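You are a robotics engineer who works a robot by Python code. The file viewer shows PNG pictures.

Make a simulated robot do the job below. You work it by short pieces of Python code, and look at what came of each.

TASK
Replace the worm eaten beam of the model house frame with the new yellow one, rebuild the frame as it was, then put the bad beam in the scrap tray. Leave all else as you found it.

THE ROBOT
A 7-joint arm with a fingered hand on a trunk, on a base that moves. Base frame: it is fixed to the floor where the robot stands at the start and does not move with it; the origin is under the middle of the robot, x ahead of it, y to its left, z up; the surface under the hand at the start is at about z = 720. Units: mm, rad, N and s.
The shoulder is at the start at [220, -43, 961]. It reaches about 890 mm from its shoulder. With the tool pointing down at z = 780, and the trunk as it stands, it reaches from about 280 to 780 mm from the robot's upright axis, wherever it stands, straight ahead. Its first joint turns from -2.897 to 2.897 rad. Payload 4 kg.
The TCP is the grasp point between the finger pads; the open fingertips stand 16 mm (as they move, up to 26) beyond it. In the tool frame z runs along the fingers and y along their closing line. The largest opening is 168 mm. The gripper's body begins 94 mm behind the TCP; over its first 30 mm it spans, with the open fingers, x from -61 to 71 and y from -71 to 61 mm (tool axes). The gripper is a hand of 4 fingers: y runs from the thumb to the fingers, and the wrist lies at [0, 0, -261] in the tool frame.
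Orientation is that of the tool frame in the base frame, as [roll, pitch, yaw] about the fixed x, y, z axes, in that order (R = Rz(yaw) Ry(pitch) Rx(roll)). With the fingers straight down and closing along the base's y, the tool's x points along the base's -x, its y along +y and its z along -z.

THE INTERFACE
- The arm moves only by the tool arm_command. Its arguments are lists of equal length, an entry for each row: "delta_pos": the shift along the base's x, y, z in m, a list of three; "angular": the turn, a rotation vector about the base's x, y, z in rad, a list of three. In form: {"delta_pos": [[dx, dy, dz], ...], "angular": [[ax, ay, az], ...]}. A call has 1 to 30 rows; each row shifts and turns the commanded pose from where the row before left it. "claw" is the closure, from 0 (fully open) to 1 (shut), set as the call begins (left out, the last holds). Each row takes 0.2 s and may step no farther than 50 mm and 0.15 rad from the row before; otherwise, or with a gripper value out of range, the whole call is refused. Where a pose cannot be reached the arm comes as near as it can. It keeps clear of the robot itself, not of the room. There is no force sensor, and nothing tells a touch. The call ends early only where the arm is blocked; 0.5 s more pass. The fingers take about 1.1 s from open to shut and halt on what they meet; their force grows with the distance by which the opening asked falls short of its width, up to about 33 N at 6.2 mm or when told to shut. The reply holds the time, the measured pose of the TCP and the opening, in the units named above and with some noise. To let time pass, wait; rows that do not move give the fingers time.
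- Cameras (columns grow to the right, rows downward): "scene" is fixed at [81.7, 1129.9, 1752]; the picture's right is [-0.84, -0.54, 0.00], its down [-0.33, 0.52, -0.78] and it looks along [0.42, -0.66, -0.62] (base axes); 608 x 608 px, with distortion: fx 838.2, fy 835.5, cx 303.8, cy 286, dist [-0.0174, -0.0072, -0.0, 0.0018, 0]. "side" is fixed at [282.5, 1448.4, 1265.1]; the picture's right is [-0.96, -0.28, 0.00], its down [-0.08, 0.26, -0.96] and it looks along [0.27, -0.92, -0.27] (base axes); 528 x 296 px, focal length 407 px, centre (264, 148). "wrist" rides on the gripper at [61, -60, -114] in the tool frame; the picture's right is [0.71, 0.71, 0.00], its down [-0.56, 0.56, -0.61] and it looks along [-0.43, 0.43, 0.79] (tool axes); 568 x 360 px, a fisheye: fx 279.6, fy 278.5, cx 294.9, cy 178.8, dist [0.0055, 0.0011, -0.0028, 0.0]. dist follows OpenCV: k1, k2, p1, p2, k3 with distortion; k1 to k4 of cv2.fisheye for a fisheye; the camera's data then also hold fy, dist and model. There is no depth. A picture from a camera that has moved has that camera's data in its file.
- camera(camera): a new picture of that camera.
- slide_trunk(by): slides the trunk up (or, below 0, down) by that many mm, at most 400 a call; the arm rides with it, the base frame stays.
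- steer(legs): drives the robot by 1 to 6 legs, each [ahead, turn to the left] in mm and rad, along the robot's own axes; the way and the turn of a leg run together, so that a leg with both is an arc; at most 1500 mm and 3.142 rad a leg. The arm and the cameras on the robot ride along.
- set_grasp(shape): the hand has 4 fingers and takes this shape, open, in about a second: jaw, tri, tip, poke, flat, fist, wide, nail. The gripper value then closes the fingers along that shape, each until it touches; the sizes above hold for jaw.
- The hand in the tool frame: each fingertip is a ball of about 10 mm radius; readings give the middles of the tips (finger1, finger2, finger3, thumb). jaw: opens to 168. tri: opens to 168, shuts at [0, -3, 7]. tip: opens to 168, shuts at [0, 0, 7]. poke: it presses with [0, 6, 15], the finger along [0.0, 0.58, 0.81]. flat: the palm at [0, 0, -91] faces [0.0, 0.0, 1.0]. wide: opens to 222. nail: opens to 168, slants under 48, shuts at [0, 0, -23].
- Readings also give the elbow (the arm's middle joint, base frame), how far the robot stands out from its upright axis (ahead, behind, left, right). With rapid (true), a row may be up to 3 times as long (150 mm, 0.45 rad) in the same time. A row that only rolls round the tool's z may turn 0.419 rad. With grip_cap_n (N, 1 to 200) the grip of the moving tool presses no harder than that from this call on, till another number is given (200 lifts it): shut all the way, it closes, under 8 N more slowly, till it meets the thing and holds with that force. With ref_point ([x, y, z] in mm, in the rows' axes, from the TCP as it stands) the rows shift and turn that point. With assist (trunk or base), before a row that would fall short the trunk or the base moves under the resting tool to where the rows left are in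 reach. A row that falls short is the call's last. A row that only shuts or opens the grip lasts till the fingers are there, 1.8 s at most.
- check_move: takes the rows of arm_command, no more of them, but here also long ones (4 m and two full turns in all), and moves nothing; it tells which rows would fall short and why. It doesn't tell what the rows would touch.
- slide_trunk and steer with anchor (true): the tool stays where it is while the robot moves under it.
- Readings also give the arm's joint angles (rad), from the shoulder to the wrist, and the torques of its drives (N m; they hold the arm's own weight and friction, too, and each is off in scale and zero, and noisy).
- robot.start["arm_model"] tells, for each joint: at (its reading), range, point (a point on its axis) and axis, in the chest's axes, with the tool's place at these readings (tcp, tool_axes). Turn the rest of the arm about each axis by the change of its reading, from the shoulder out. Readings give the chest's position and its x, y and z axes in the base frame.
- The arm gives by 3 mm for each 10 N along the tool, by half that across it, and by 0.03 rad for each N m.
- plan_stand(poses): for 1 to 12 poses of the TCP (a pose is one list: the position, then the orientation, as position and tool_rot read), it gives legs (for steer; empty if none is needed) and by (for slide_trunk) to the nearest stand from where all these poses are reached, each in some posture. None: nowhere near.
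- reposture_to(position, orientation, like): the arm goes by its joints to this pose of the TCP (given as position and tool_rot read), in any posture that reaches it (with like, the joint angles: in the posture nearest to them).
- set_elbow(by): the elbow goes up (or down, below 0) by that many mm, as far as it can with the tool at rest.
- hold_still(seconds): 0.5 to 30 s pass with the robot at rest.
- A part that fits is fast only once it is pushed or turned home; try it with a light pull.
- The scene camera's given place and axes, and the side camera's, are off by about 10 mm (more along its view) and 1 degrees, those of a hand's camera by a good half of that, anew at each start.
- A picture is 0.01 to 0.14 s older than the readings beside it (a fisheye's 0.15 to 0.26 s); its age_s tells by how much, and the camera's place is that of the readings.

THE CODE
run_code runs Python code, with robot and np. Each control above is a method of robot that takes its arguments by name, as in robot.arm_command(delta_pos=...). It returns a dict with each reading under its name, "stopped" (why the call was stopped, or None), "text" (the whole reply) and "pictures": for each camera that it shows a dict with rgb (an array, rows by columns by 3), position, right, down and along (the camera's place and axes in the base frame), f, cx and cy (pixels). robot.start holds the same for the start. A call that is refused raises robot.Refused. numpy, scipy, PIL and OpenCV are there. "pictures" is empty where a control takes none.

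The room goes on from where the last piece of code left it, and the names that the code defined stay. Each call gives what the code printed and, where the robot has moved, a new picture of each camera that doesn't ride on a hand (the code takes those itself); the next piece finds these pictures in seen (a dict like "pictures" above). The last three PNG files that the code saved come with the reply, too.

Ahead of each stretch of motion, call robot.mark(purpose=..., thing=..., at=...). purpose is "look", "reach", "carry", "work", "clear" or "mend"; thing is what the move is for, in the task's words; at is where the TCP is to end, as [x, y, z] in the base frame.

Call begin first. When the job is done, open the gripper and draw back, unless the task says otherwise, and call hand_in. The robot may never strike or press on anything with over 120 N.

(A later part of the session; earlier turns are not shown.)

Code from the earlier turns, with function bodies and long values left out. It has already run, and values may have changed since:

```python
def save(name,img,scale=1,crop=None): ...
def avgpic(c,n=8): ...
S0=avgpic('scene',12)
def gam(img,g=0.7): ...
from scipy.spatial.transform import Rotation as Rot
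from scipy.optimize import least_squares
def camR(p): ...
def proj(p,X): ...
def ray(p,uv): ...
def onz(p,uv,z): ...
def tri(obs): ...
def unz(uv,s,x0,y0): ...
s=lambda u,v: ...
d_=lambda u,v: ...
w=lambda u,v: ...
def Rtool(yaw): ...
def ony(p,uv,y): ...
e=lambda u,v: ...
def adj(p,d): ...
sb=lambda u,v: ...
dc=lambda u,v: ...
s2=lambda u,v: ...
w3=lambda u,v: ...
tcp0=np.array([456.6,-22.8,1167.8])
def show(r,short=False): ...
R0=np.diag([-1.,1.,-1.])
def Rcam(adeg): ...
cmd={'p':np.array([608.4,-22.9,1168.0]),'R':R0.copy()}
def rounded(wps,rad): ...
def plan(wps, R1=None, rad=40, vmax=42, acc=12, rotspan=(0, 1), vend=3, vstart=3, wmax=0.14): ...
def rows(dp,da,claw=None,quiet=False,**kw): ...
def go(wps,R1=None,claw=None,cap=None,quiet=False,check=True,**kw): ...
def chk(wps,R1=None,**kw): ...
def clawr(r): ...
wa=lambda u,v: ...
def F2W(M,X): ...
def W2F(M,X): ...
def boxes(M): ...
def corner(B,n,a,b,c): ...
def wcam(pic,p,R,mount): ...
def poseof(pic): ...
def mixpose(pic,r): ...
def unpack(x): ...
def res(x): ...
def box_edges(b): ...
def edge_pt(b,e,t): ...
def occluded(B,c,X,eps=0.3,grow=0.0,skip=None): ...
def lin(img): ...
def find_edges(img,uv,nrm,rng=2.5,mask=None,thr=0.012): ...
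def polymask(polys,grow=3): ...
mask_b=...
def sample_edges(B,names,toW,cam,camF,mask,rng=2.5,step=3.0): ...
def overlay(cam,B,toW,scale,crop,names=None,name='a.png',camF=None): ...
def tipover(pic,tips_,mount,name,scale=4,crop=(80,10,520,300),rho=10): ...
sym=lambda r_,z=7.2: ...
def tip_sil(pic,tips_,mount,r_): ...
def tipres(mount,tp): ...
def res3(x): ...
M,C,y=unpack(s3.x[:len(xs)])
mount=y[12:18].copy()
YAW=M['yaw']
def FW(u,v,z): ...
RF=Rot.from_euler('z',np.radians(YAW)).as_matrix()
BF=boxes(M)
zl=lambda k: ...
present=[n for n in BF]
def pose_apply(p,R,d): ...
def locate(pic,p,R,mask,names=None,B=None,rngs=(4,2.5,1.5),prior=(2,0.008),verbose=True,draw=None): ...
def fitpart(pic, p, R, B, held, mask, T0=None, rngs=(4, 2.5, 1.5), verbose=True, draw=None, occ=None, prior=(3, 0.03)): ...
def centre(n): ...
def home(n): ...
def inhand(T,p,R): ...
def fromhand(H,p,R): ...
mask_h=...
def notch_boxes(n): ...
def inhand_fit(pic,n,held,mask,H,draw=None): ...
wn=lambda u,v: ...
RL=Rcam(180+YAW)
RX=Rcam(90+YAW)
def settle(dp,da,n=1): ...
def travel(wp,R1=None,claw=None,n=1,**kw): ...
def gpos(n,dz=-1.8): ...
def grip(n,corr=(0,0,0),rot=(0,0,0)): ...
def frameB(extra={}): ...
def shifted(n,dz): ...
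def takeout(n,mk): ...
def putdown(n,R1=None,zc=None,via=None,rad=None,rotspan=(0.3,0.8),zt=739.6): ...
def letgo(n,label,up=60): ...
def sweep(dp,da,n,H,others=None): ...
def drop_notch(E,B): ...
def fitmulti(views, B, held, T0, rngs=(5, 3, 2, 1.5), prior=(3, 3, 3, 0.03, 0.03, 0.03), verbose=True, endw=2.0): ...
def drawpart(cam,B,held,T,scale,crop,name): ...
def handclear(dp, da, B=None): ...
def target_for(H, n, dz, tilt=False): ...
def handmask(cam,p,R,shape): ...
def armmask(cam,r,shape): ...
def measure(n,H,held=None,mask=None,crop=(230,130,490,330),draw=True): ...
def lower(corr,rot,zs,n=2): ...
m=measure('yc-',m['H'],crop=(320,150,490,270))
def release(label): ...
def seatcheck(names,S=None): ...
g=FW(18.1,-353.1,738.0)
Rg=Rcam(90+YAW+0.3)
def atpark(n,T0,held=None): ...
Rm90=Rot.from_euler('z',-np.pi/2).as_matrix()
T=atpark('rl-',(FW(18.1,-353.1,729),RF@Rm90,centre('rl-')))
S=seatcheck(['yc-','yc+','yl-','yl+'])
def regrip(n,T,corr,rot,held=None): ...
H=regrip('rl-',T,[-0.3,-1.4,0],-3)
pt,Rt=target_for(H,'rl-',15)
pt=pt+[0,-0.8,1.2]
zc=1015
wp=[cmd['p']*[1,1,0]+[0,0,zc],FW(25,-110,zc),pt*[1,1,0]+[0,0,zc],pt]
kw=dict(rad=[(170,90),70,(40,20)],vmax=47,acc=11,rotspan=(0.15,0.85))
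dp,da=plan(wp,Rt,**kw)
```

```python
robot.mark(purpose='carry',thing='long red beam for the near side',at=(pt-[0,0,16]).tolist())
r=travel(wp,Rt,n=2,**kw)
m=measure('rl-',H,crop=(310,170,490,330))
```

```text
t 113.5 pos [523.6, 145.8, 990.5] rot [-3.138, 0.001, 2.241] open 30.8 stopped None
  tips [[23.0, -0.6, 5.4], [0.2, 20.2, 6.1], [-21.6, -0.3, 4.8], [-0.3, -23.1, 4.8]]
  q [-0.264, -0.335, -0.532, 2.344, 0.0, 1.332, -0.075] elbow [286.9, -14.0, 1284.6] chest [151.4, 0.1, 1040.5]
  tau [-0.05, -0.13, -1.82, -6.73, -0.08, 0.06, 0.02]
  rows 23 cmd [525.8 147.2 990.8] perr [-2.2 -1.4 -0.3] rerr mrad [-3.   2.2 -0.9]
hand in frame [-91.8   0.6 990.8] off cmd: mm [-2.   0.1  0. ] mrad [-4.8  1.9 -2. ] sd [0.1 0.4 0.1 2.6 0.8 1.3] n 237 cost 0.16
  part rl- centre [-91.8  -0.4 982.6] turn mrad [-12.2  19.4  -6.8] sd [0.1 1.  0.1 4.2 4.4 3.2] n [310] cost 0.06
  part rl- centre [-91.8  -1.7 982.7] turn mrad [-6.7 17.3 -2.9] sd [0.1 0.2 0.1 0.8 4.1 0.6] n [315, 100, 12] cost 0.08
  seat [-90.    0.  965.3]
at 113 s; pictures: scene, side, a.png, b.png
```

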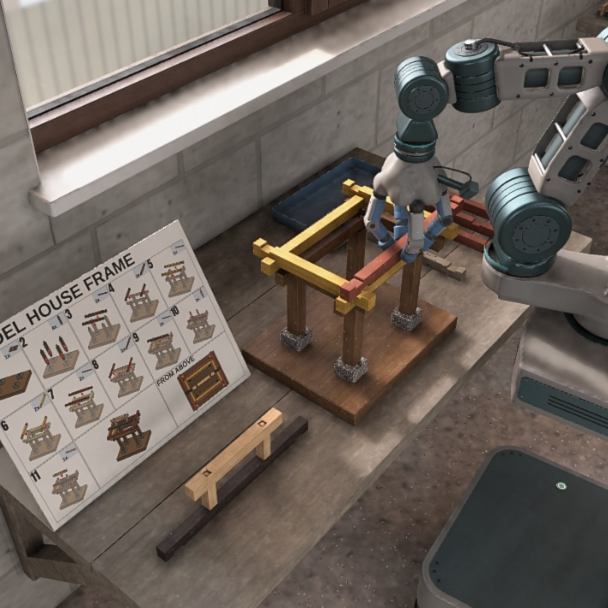

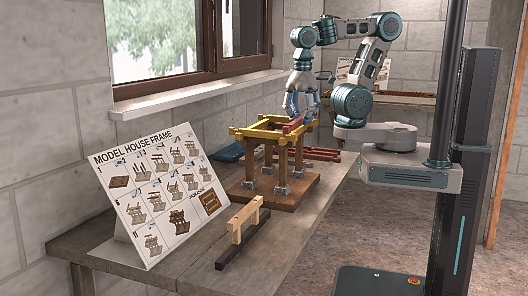

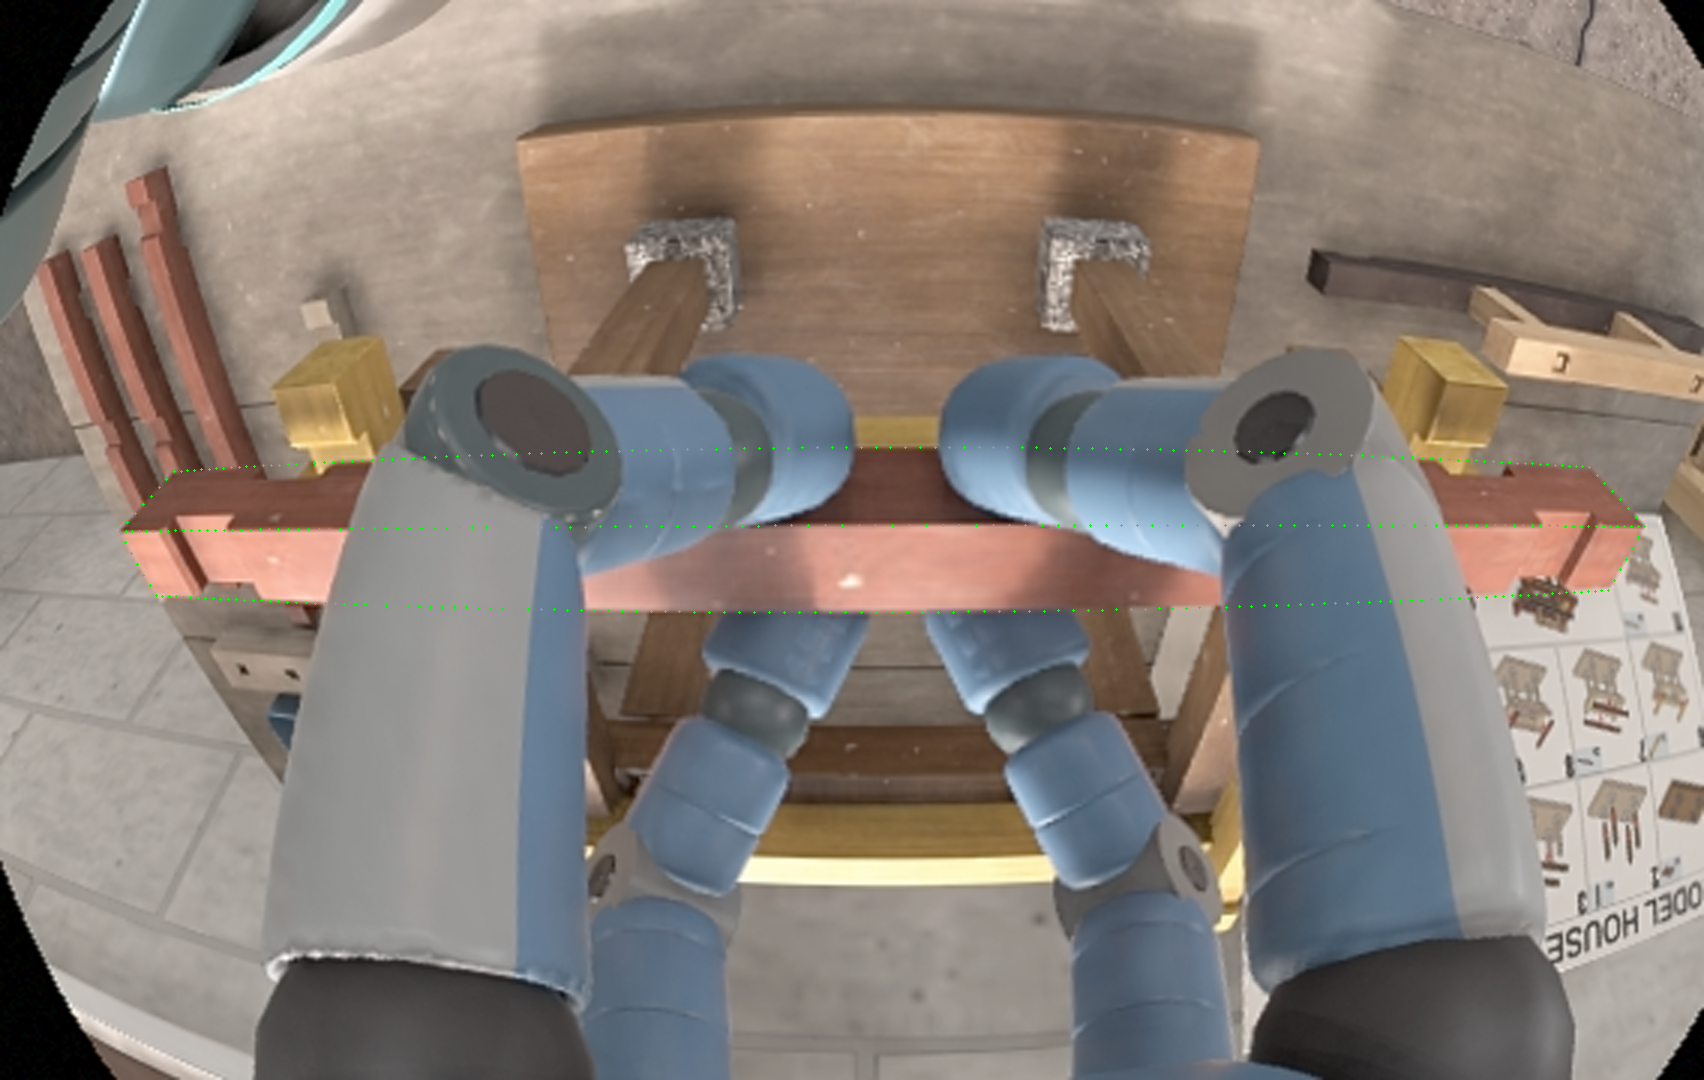

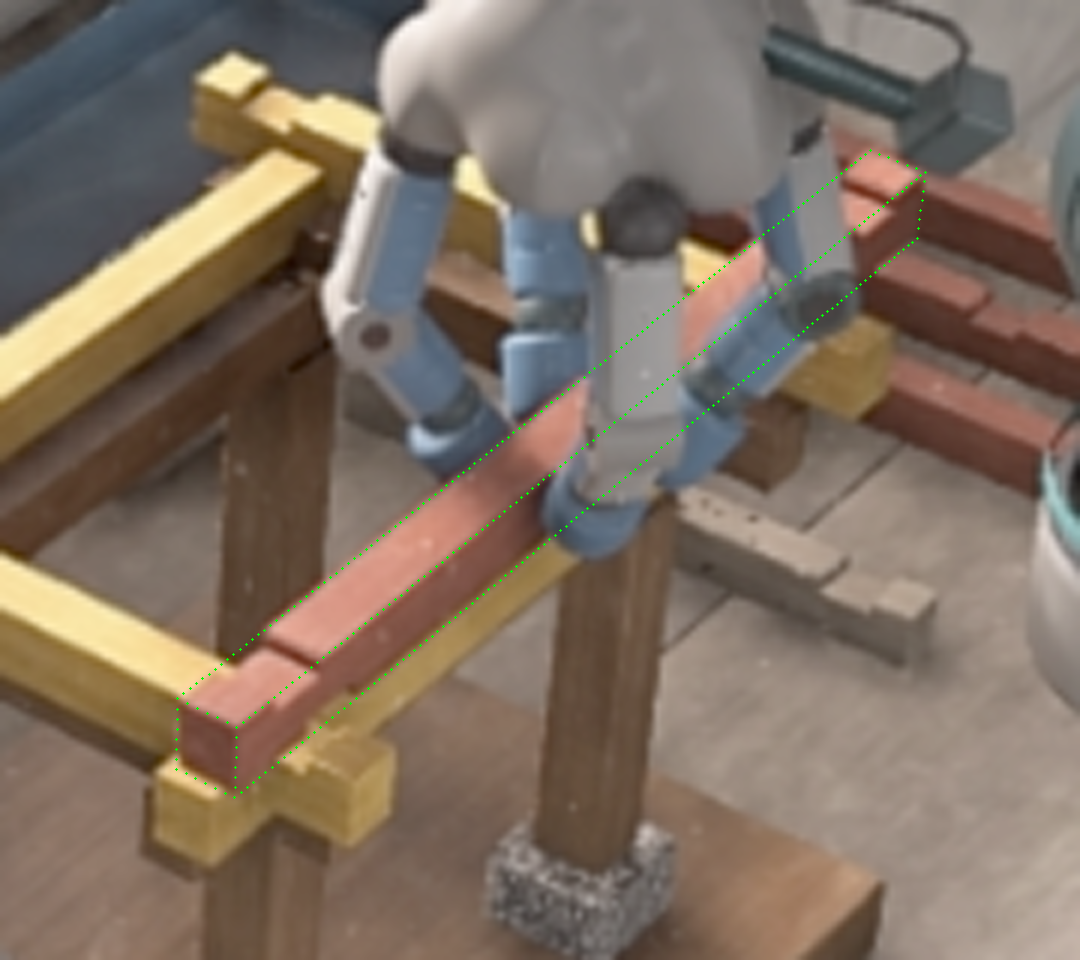

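```python
r=lower([1.8,1.4],[5,-3,3.5],[-3,-4,-3])
m=measure('rl-',m['H'],crop=(310,170,490,330))
```

```text
t 115.0 pos [526.8, 147.8, 979.6] rot [3.135, 0.003, 2.242] open 30.5 stopped None
  tips [[23.0, -0.6, 5.4], [0.2, 20.2, 6.1], [-21.6, -0.3, 4.8], [0.7, -22.5, 5.4]]
  q [-0.262, -0.335, -0.522, 2.375, 0.002, 1.283, -0.079] elbow [287.0, -13.3, 1286.5] chest [151.4, 0.1, 1040.5]
  tau [-0.22, -0.15, -1.85, -6.93, 0.05, 0.05, 0.02]
  rows 5 cmd [527.8 148.4 980.8] perr [-1.  -0.6 -1.2] rerr mrad [-2.9 -3.5 -3.4]
hand in frame [-89.1   1.3 980.2] off cmd: mm [-1.1 -0.6 -0.6] mrad [-1.8 -2.3 -3.9] sd [0.1 0.4 0.1 2.6 0.7 1.3] n 247 cost 0.17
  part rl- centre [-89.1   0.6 971.9] turn mrad [-1.8 10.4 -5.7] sd [0.1 1.  0.1 4.1 4.2 3. ] n [310] cost 0.05
  part rl- centre [-89.1  -0.3 972. ] turn mrad [ 2.2  8.9 -3. ] sd [0.1 0.1 0.1 0.7 4.  0.5] n [310, 100, 13] cost 0.07
  seat [-90.    0.  965.3]
at 115 s; pictures: scene, side, a.png, b.png
```

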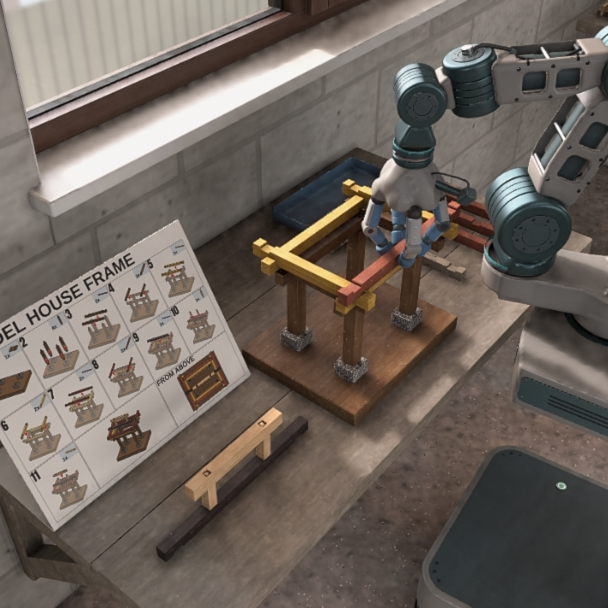

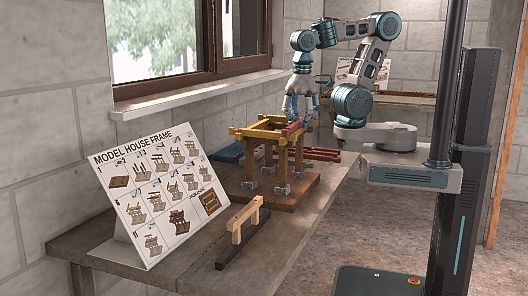

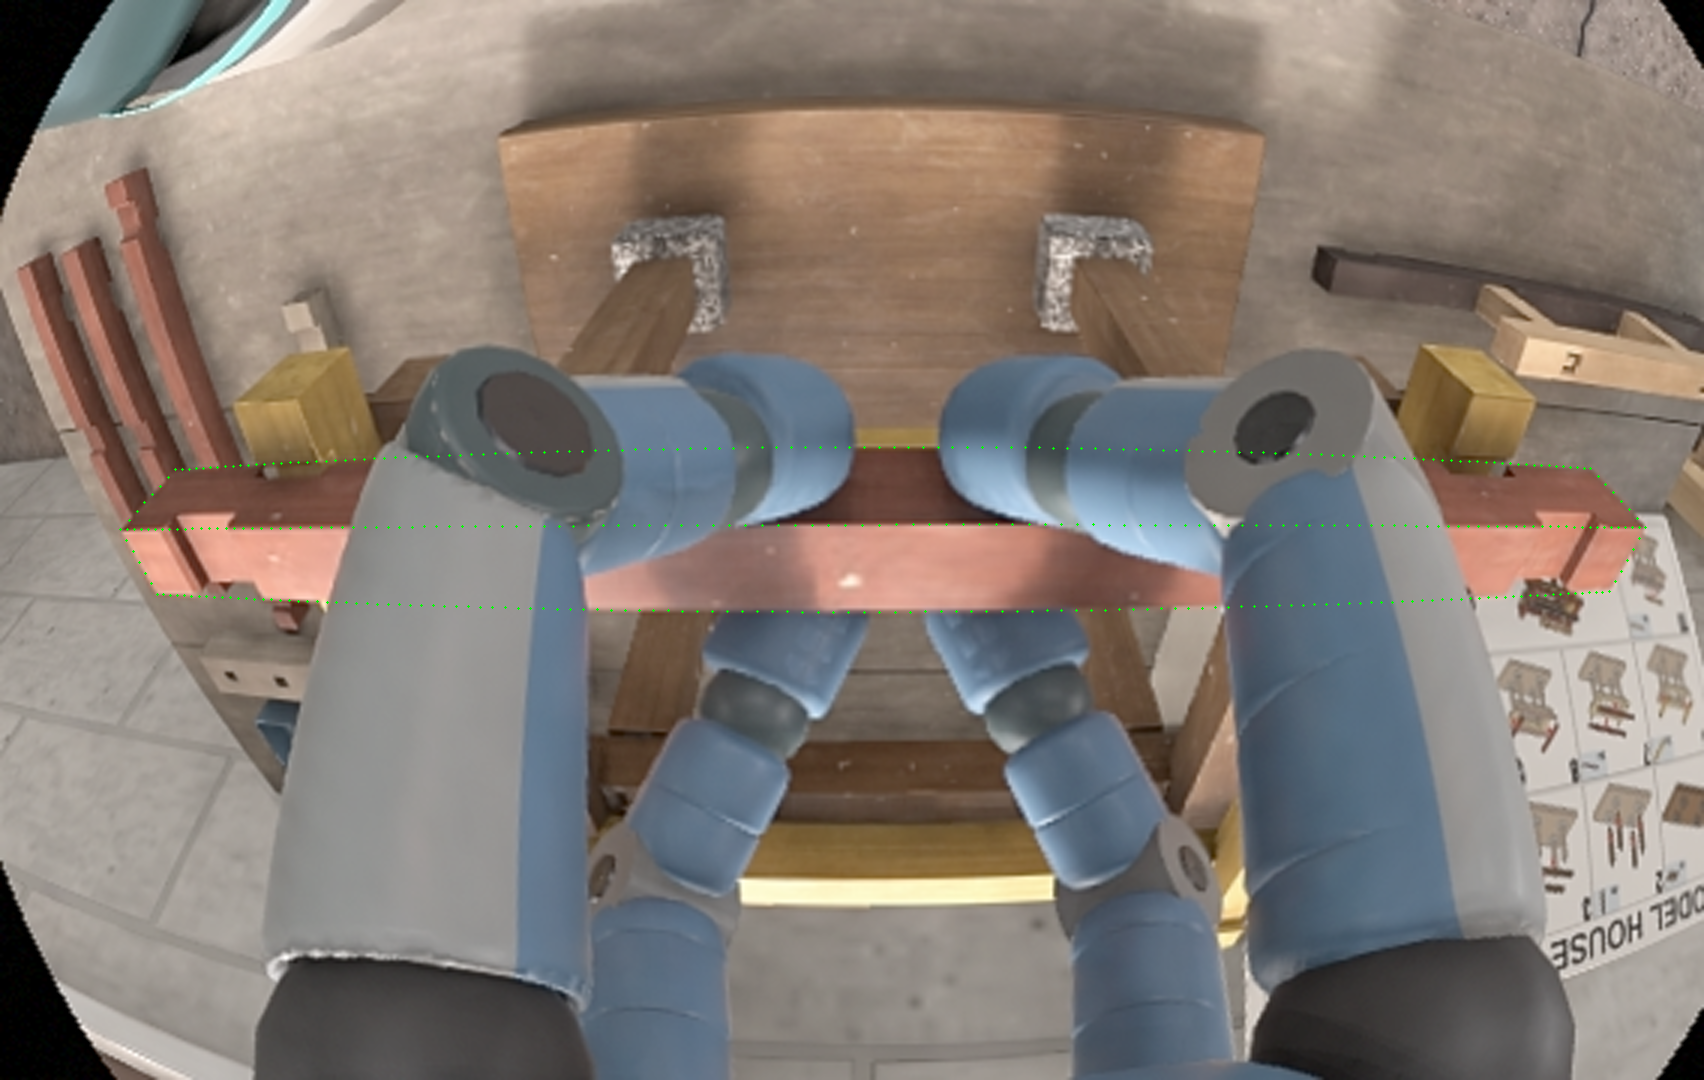

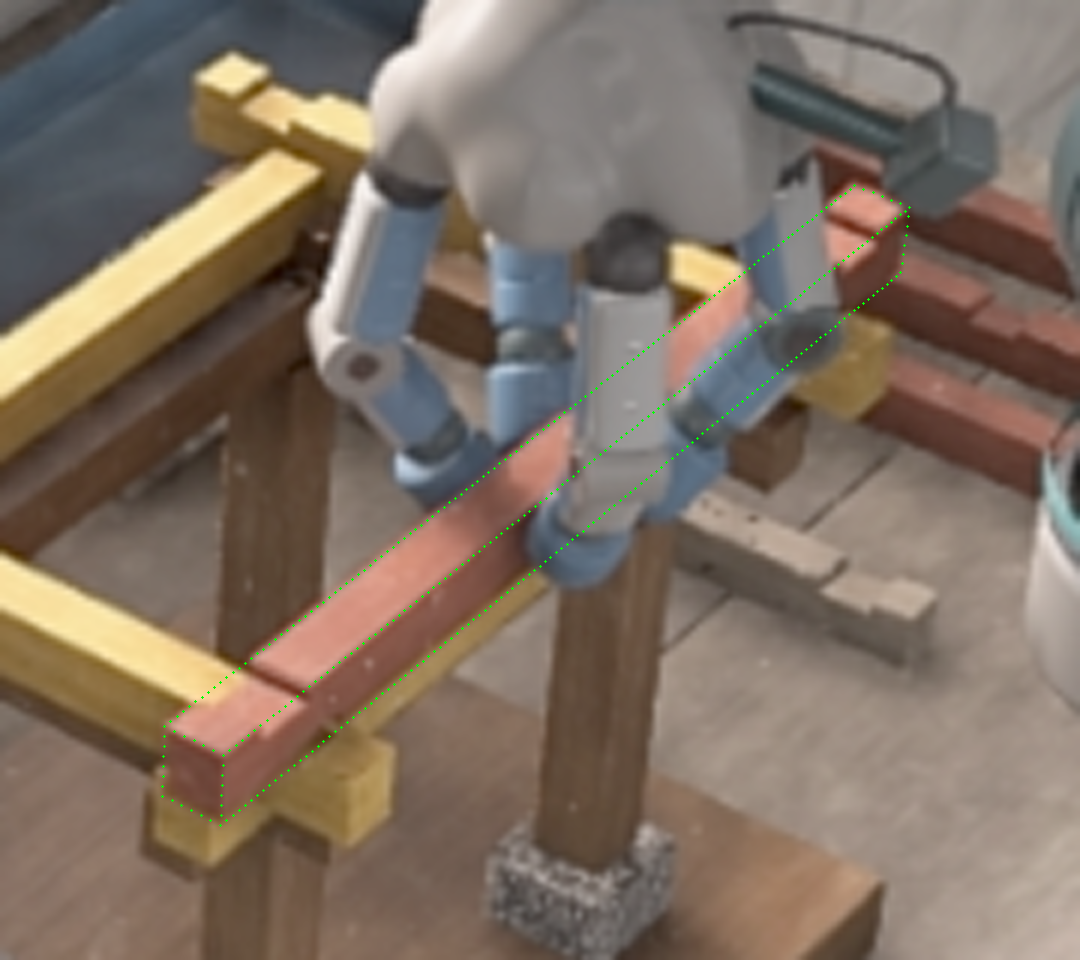

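```python
r=lower([-0.6,0.2],[0,0,2.5],[-1.8,-2.2,-2.2,-1.7],n=1)
m=measure('rl-',m['H'],crop=(310,170,490,330))
```

```text
t 116.5 pos [525.9, 149.3, 972.5] rot [3.133, 0.001, 2.249] open 30.5 stopped None
  tips [[23.0, -0.6, 5.4], [0.2, 20.2, 6.1], [-21.6, -0.3, 4.8], [0.7, -22.5, 5.4]]
  q [-0.264, -0.337, -0.513, 2.395, 0.003, 1.255, -0.08] elbow [293.3, -13.1, 1288.7] chest [151.2, -0.0, 1040.5]
  tau [-0.31, -0.25, -1.45, -5.97, -0.05, -0.17, -0.06]
  rows 5 cmd [527.2 148.7 972.9] perr [-1.3  0.6 -0.4] rerr mrad [-0.  -3.8  1.1]
hand in frame [-89.7   1.2 973.3] off cmd: mm [-1.2 -0.9  0.3] mrad [ 2.6 -4.7  2.5] sd [0.1 0.4 0.1 2.7 0.8 1.5] n 254 cost 0.25
  part rl- centre [-89.8   0.4 965.2] turn mrad [0.8 1.7 0. ] sd [0.1 1.  0.1 4.3 4.3 3.2] n [313] cost 0.06
  part rl- centre [-89.8   0.6 965.2] turn mrad [ 0.2  1.5 -0.8] sd [0.1 0.1 0.1 0.6 4.1 0.5] n [312, 97, 13] cost 0.1
  seat [-90.    0.  965.3]
at 116 s; pictures: scene, side, a.png, b.png
```

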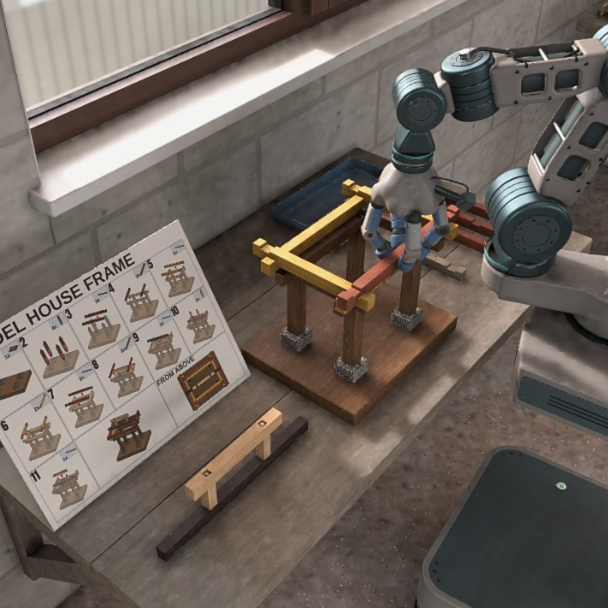

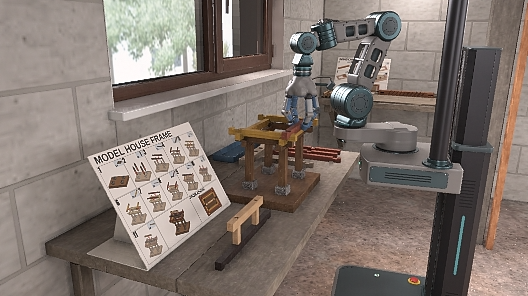

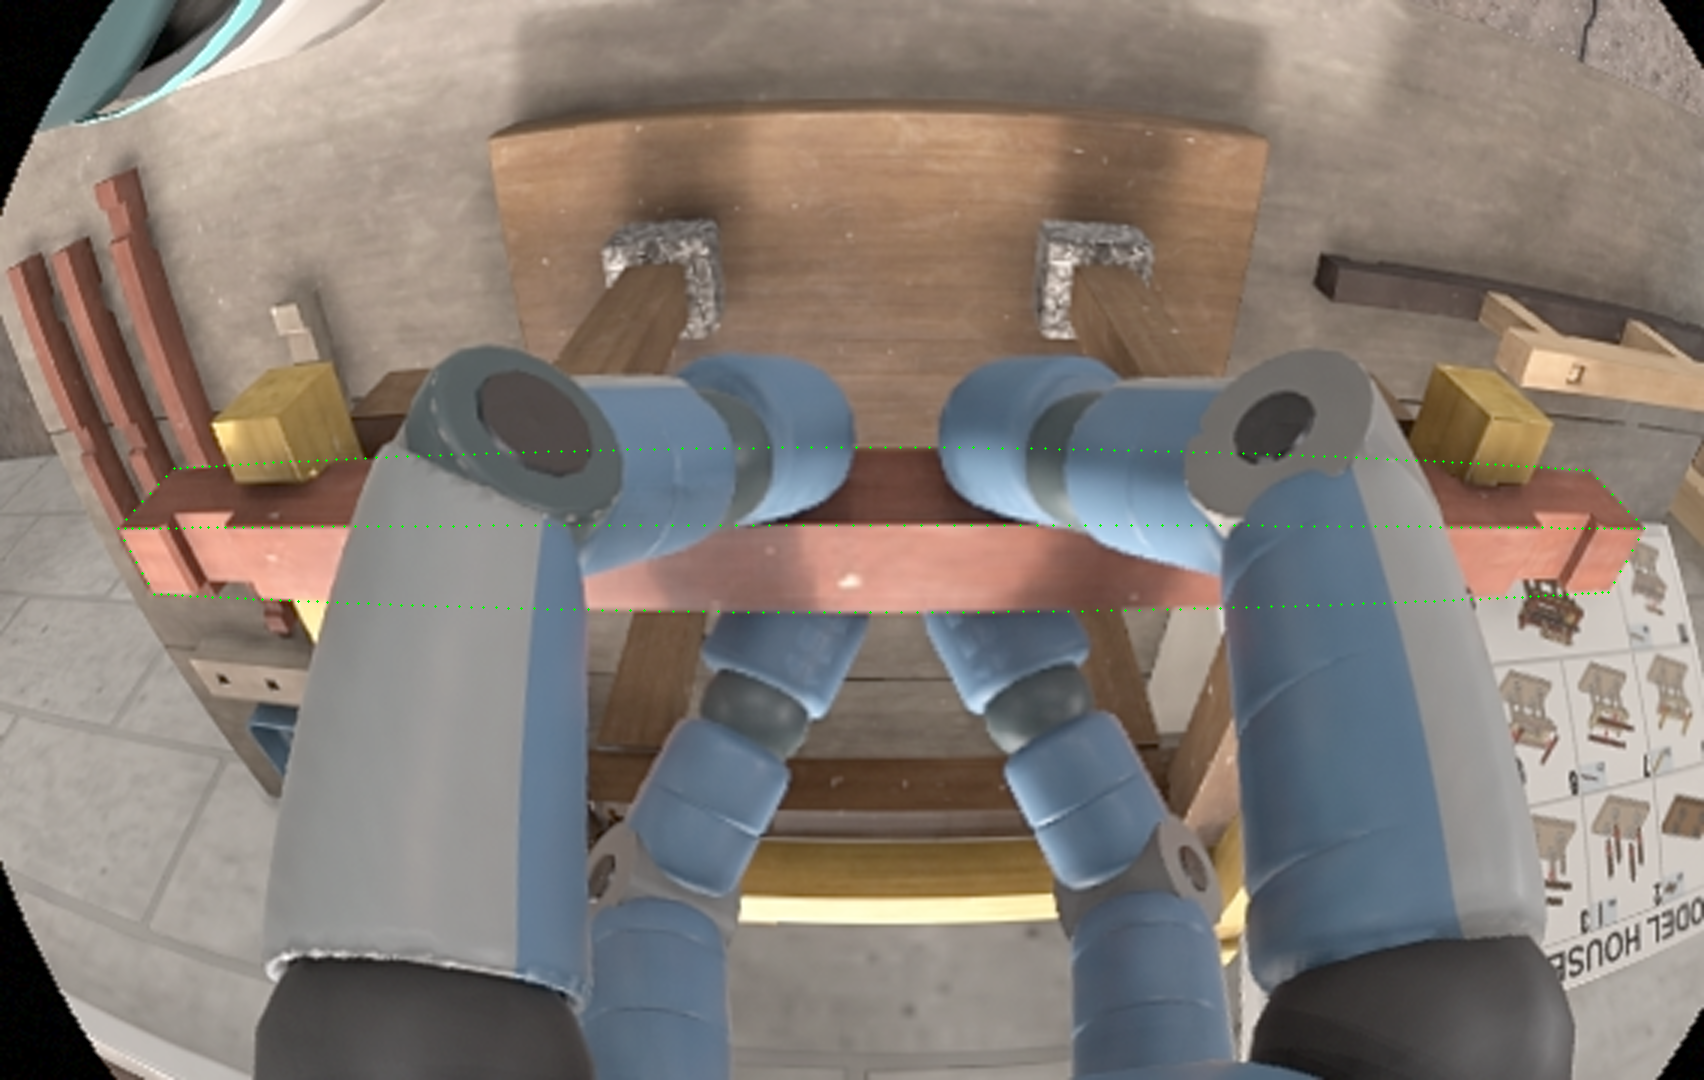

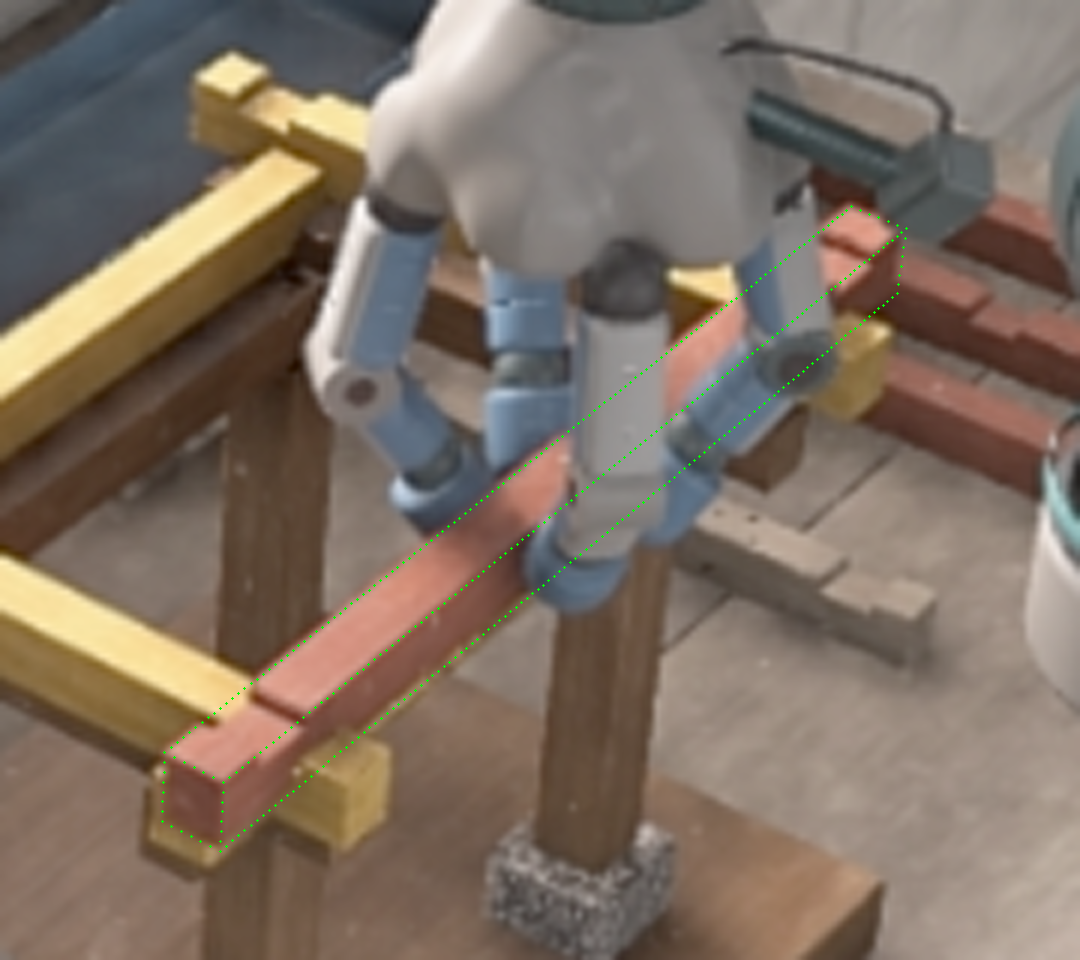

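```python
present.append('rl-')
release('long red beam on the near side')
g=FW(10.5,-411.8,738.0); Rg=Rcam(90+YAW-0.25)
robot.mark(purpose='reach',thing='long red beam for the wall side',at=g.tolist())
wp=[cmd['p']*[1,1,0]+[0,0,1030],FW(-10,-110,1030),g*[1,1,0]+[0,0,1030],g]; kw=dict(rad=[(32,50),60,(150,200)],vmax=47,acc=11,rotspan=(0.08,0.85))
o=handclear(*plan(wp,Rg,**kw)); assert o.min()>3
r=travel(wp,Rg,n=2,**kw)
T=atpark('rl+',(FW(10.5,-411.5,729),RF@Rm90,centre('rl+')))
S=seatcheck(['yc-','yc+','rl-']); save('b.png',gam(S['rgb']),5,(230,130,530,330))
```

```text
t 117.8 pos [527.1, 150.9, 972.0] rot [3.135, 0.002, 2.25] open 64.4 stopped None
  rows 1 cmd [527.2 148.7 972.9] perr [-0.1  2.2 -0.9] rerr mrad [-2.1 -2.9  2.1]
clearance cam/body/neck/wrist [131.   52.8 142.8 206.8] knuckles 38.0 tips 6.0
t 122.5 pos [577.5, -273.9, 737.4] rot [3.141, 0.002, 0.667] open 64.3 stopped None
  tips [[42.7, -0.1, 6.1], [0.1, 41.7, 6.7], [-40.4, 0.3, 7.0], [0.0, -41.3, 6.9]]
  q [0.501, 0.218, 0.503, 2.274, 0.003, 0.365, 0.183] elbow [477.2, -184.1, 1254.4] chest [151.3, -0.0, 1040.5]
  tau [-0.5, -0.26, -10.43, -2.81, -0.1, 0.03, 0.02]
  rows 23 cmd [ 577.7 -273.9  738. ] perr [-0.2  0.  -0.6] rerr mrad [-1.7  1.2  1.8]
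  part rl+ centre [  10.9 -409.9  729.3] turn mrad [   -5.     -6.9 -1580.1] sd [0.8 0.1 0.1 4.  3.3 2.3] n [405] cost 0.03
  hand [  10.5 -411.8  738. ] yaw rel RX mrad -4.36332312998463
   yc- ends over seat mm [-0.6  0.2] n 153
   yc+ ends over seat mm [-0.3  0.1] n 198
   rl- ends over seat mm [1.6 0.9] n 211
at 123 s; pictures: scene, side, a.png, b.png
```

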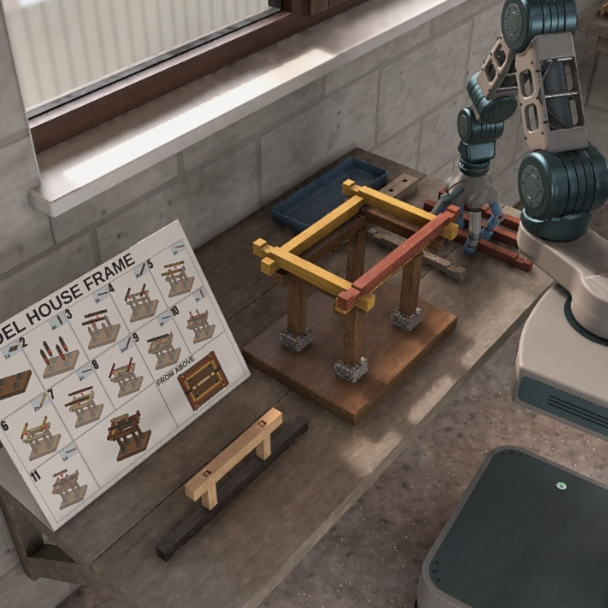

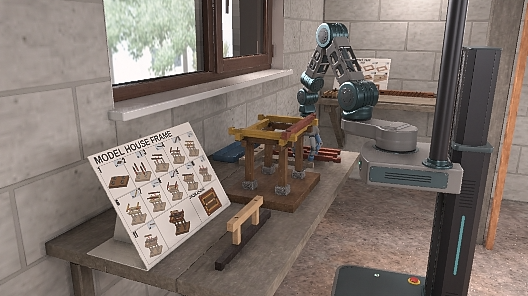

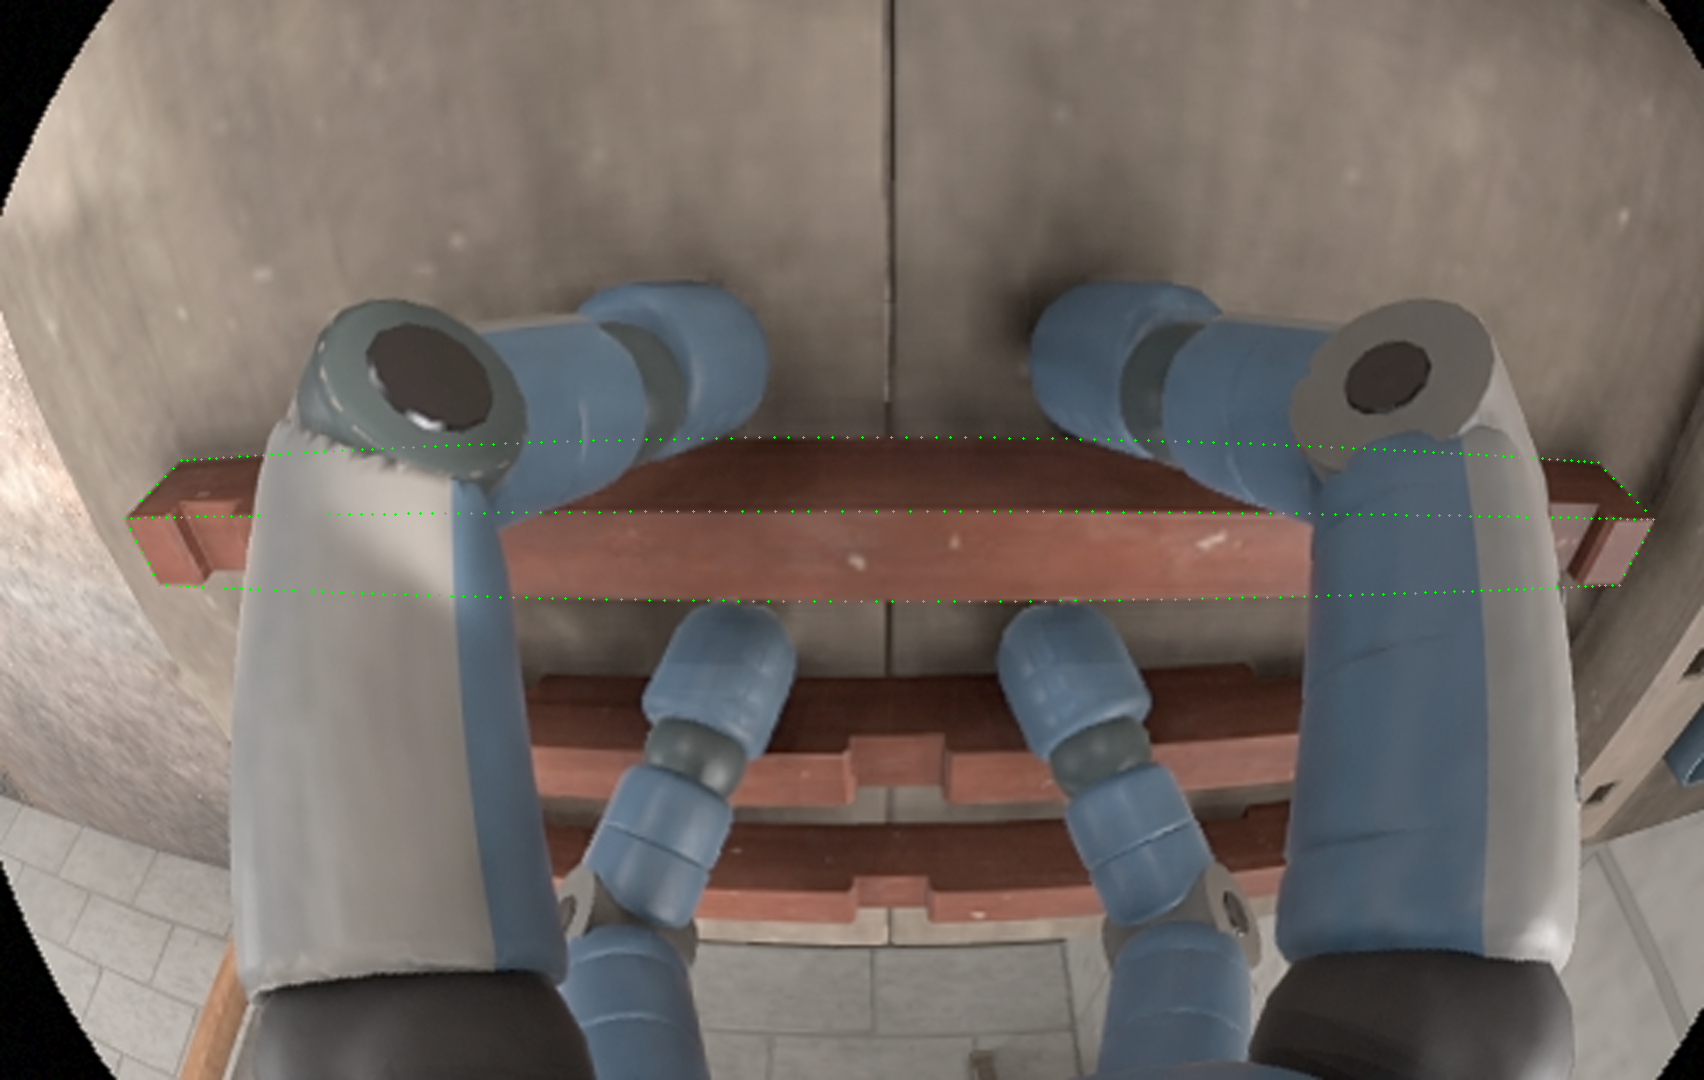

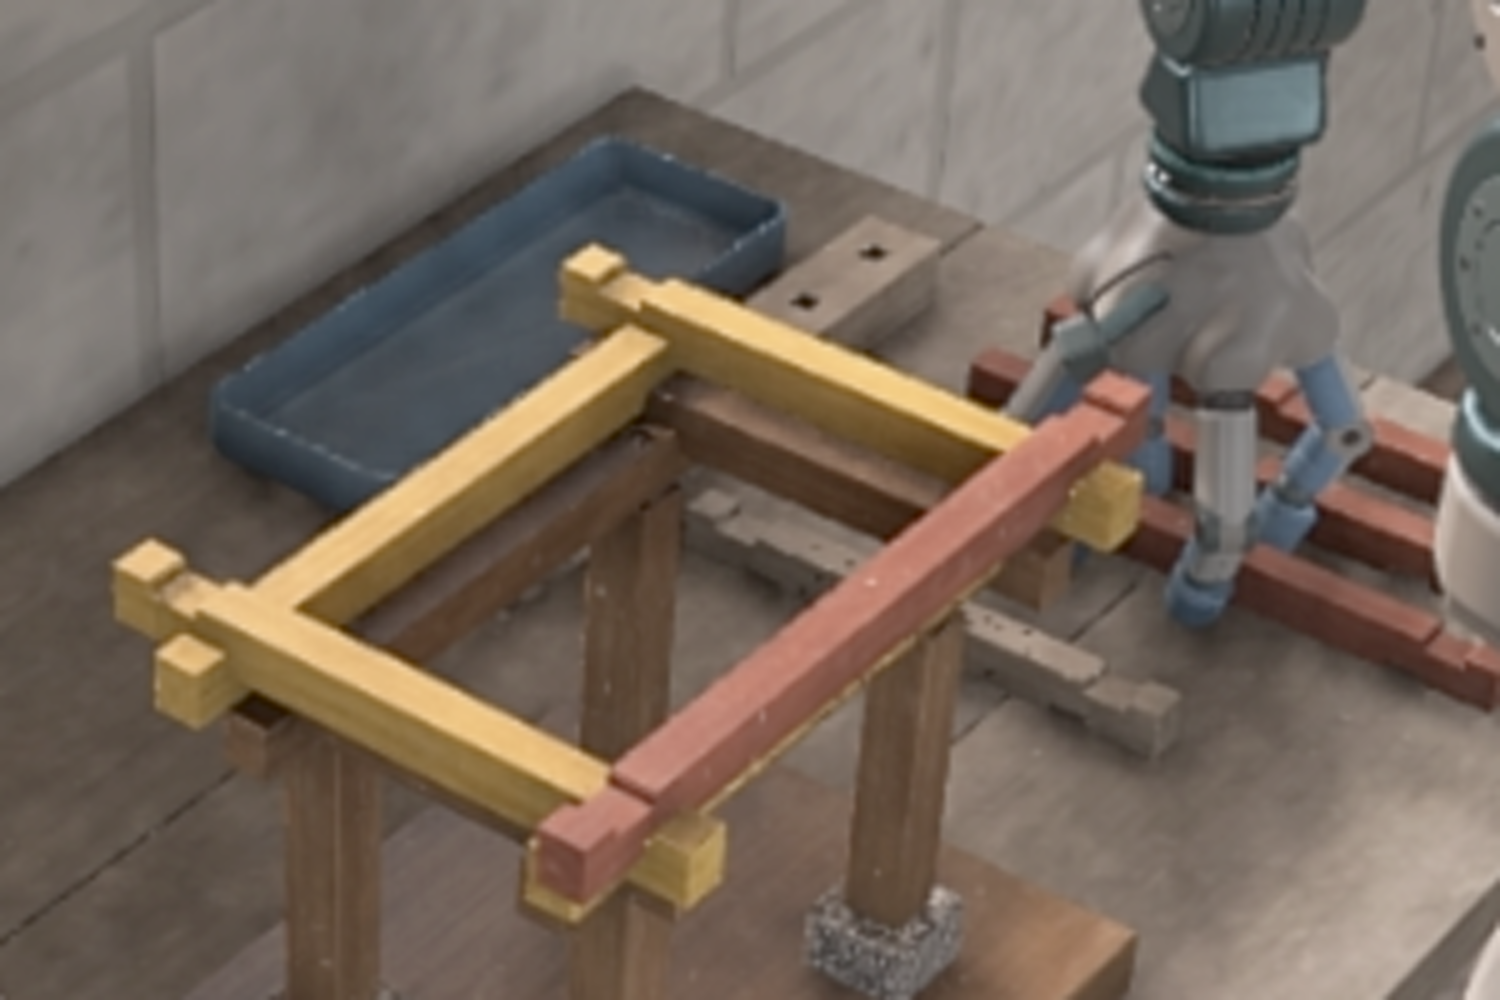

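```python
def playcheck(names,S,p=None,R=None,extra={},last=None,quiet=False):
    p=cmd['p'] if p is None else p; R=cmd['R'] if R is None else R
    cs=dict(C['S'],rgb=S['rgb']); ms=handmask(cs,p,R,(608,608))|armmask(cs,last or cmd['last'],(608,608))
    cF=W2F(M,cs['position'])[0]; B=frameB(extra); out={}
    for n in names:
        E=drop_notch(sample_edges(B,[n],lambda X:F2W(M,X),cs,cF,ms,2.0,step=1.5),B)
        if not E: continue
        b=B[n]; c=centre(n)
        X=np.vstack([edge_pt(b,e,t) for _,e,t,uv,nr,wt in E]); uv=np.vstack([q[3] for q in E]); nr=np.vstack([q[4] for q in E]); wt=np.concatenate([q[5]/max(1,len(q[5])/6)**0.45 for q in E])
        f=lambda d:np.r_[((proj(cs,F2W(M,X+np.c_[d[0]-d[2]*(X[:,1]-c[1])/1000,d[1]+d[2]*(X[:,0]-c[0])/1000,0*X[:,0]]))-uv)*nr).sum(1)*wt/0.3,d/[3,3,20]]
        so=least_squares(f,[0,0,0],loss='cauchy'); out[n]=so.x
        if not quiet: print('  ',n,'du dv yaw',so.x,'n',len(X))
    return out
print('before (start picture)'); 
allB={k:BF[k] for k in BF}
_=playcheck(['yc-','yc+','yl+','rl-','rl+','rc-','rc+'],S0,tcp0,R0,allB,robot.start)
print('now'); _=playcheck(['yc-','yc+','yl+','rl-'],S)
H=regrip('rl+',T,[0.2,1.7,0],-4)
pt,Rt=target_for(H,'rl+',14); pt=pt+[0.8,0,0.3]
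print(W2F(M,pt),Rot.from_matrix(Rt@RL.T).as_rotvec()*1000)
zc=1022
wp=[cmd['p']*[1,1,0]+[0,0,zc],pt*[1,1,0]+[0,0,zc],pt]
kw=dict(rad=[(170,120),(60,25)],vmax=47,acc=11,rotspan=(0.18,0.92))
dp,da=plan(wp,Rt,**kw); print(len(dp)); o=sweep(dp,da,'rl+',H); o2=handclear(dp,da); chk(wp,Rt,**kw)
```

```text
before (start picture)
   yc- du dv yaw [0.3 0.1 2.8] n 74
   yc+ du dv yaw [ 0.4 -0.4 -1.1] n 53
   yl+ du dv yaw [ 0.1 -0.5  0. ] n 61
   rl- du dv yaw [-0.2 -0.2 -0.8] n 225
   rl+ du dv yaw [-0.1 -0.2 -0.1] n 120
   rc- du dv yaw [ 0.1 -0.1 -4.5] n 160
   rc+ du dv yaw [-0.1 -0.  -0.7] n 248
now
   yc- du dv yaw [ 1.   0.3 -3.7] n 153
   yc+ du dv yaw [ 0.7  0.2 -2.9] n 198
   yl+ du dv yaw [ 0.6 -0.2  2. ] n 193
   rl- du dv yaw [0.7 0.5 0.6] n 211
t 124.6 pos [578.2, -273.1, 737.9] rot [3.139, 0.003, 0.658] open 29.0 stopped None
  tips [[23.4, -0.2, 7.0], [-0.6, 25.0, 6.9], [-25.3, 0.5, 7.1], [0.3, -23.1, 6.8]]
  q [0.496, 0.22, 0.501, 2.276, 0.002, 0.363, 0.195] elbow [477.5, -180.9, 1249.5] chest [151.3, 0.1, 1040.5]
  tau [0.47, 0.22, -9.09, -2.24, 0.03, 0.21, -0.03]
  rows 8 cmd [ 578.1 -272.3  738. ] perr [ 0.1 -0.8 -0.1] rerr mrad [-3.9  0.8 -3.2]
  part rl+ centre [  11.7 -411.3  728.7] turn mrad [   -1.1    -6.7 -1572.5] sd [0.9 0.1 0.1 3.8 3.6 2.6] n [306] cost 0.04
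  hand [  10.7 -410.1  738. ]
[[ 89.6  -0.9 988.9]] [ 0.   0.  -6.7]
21
min to J1 (high part) 323.0 all 323.0 beam-frame 4.0 28.0 camera-frame 148.0
clearance cam/body/neck/wrist [129.2  88.7 178.7 212.7] knuckles 62.0 tips 17.0
21 every row is in reach
fingertips at the last pose, as now bent (base frame): [[690.0, 143.0, 981.0], [724.0, 140.0, 981.0], [719.0, 105.0, 981.0], [686.0, 111.0, 982.0]]
at 125 s; pictures: scene, side, a.png
```

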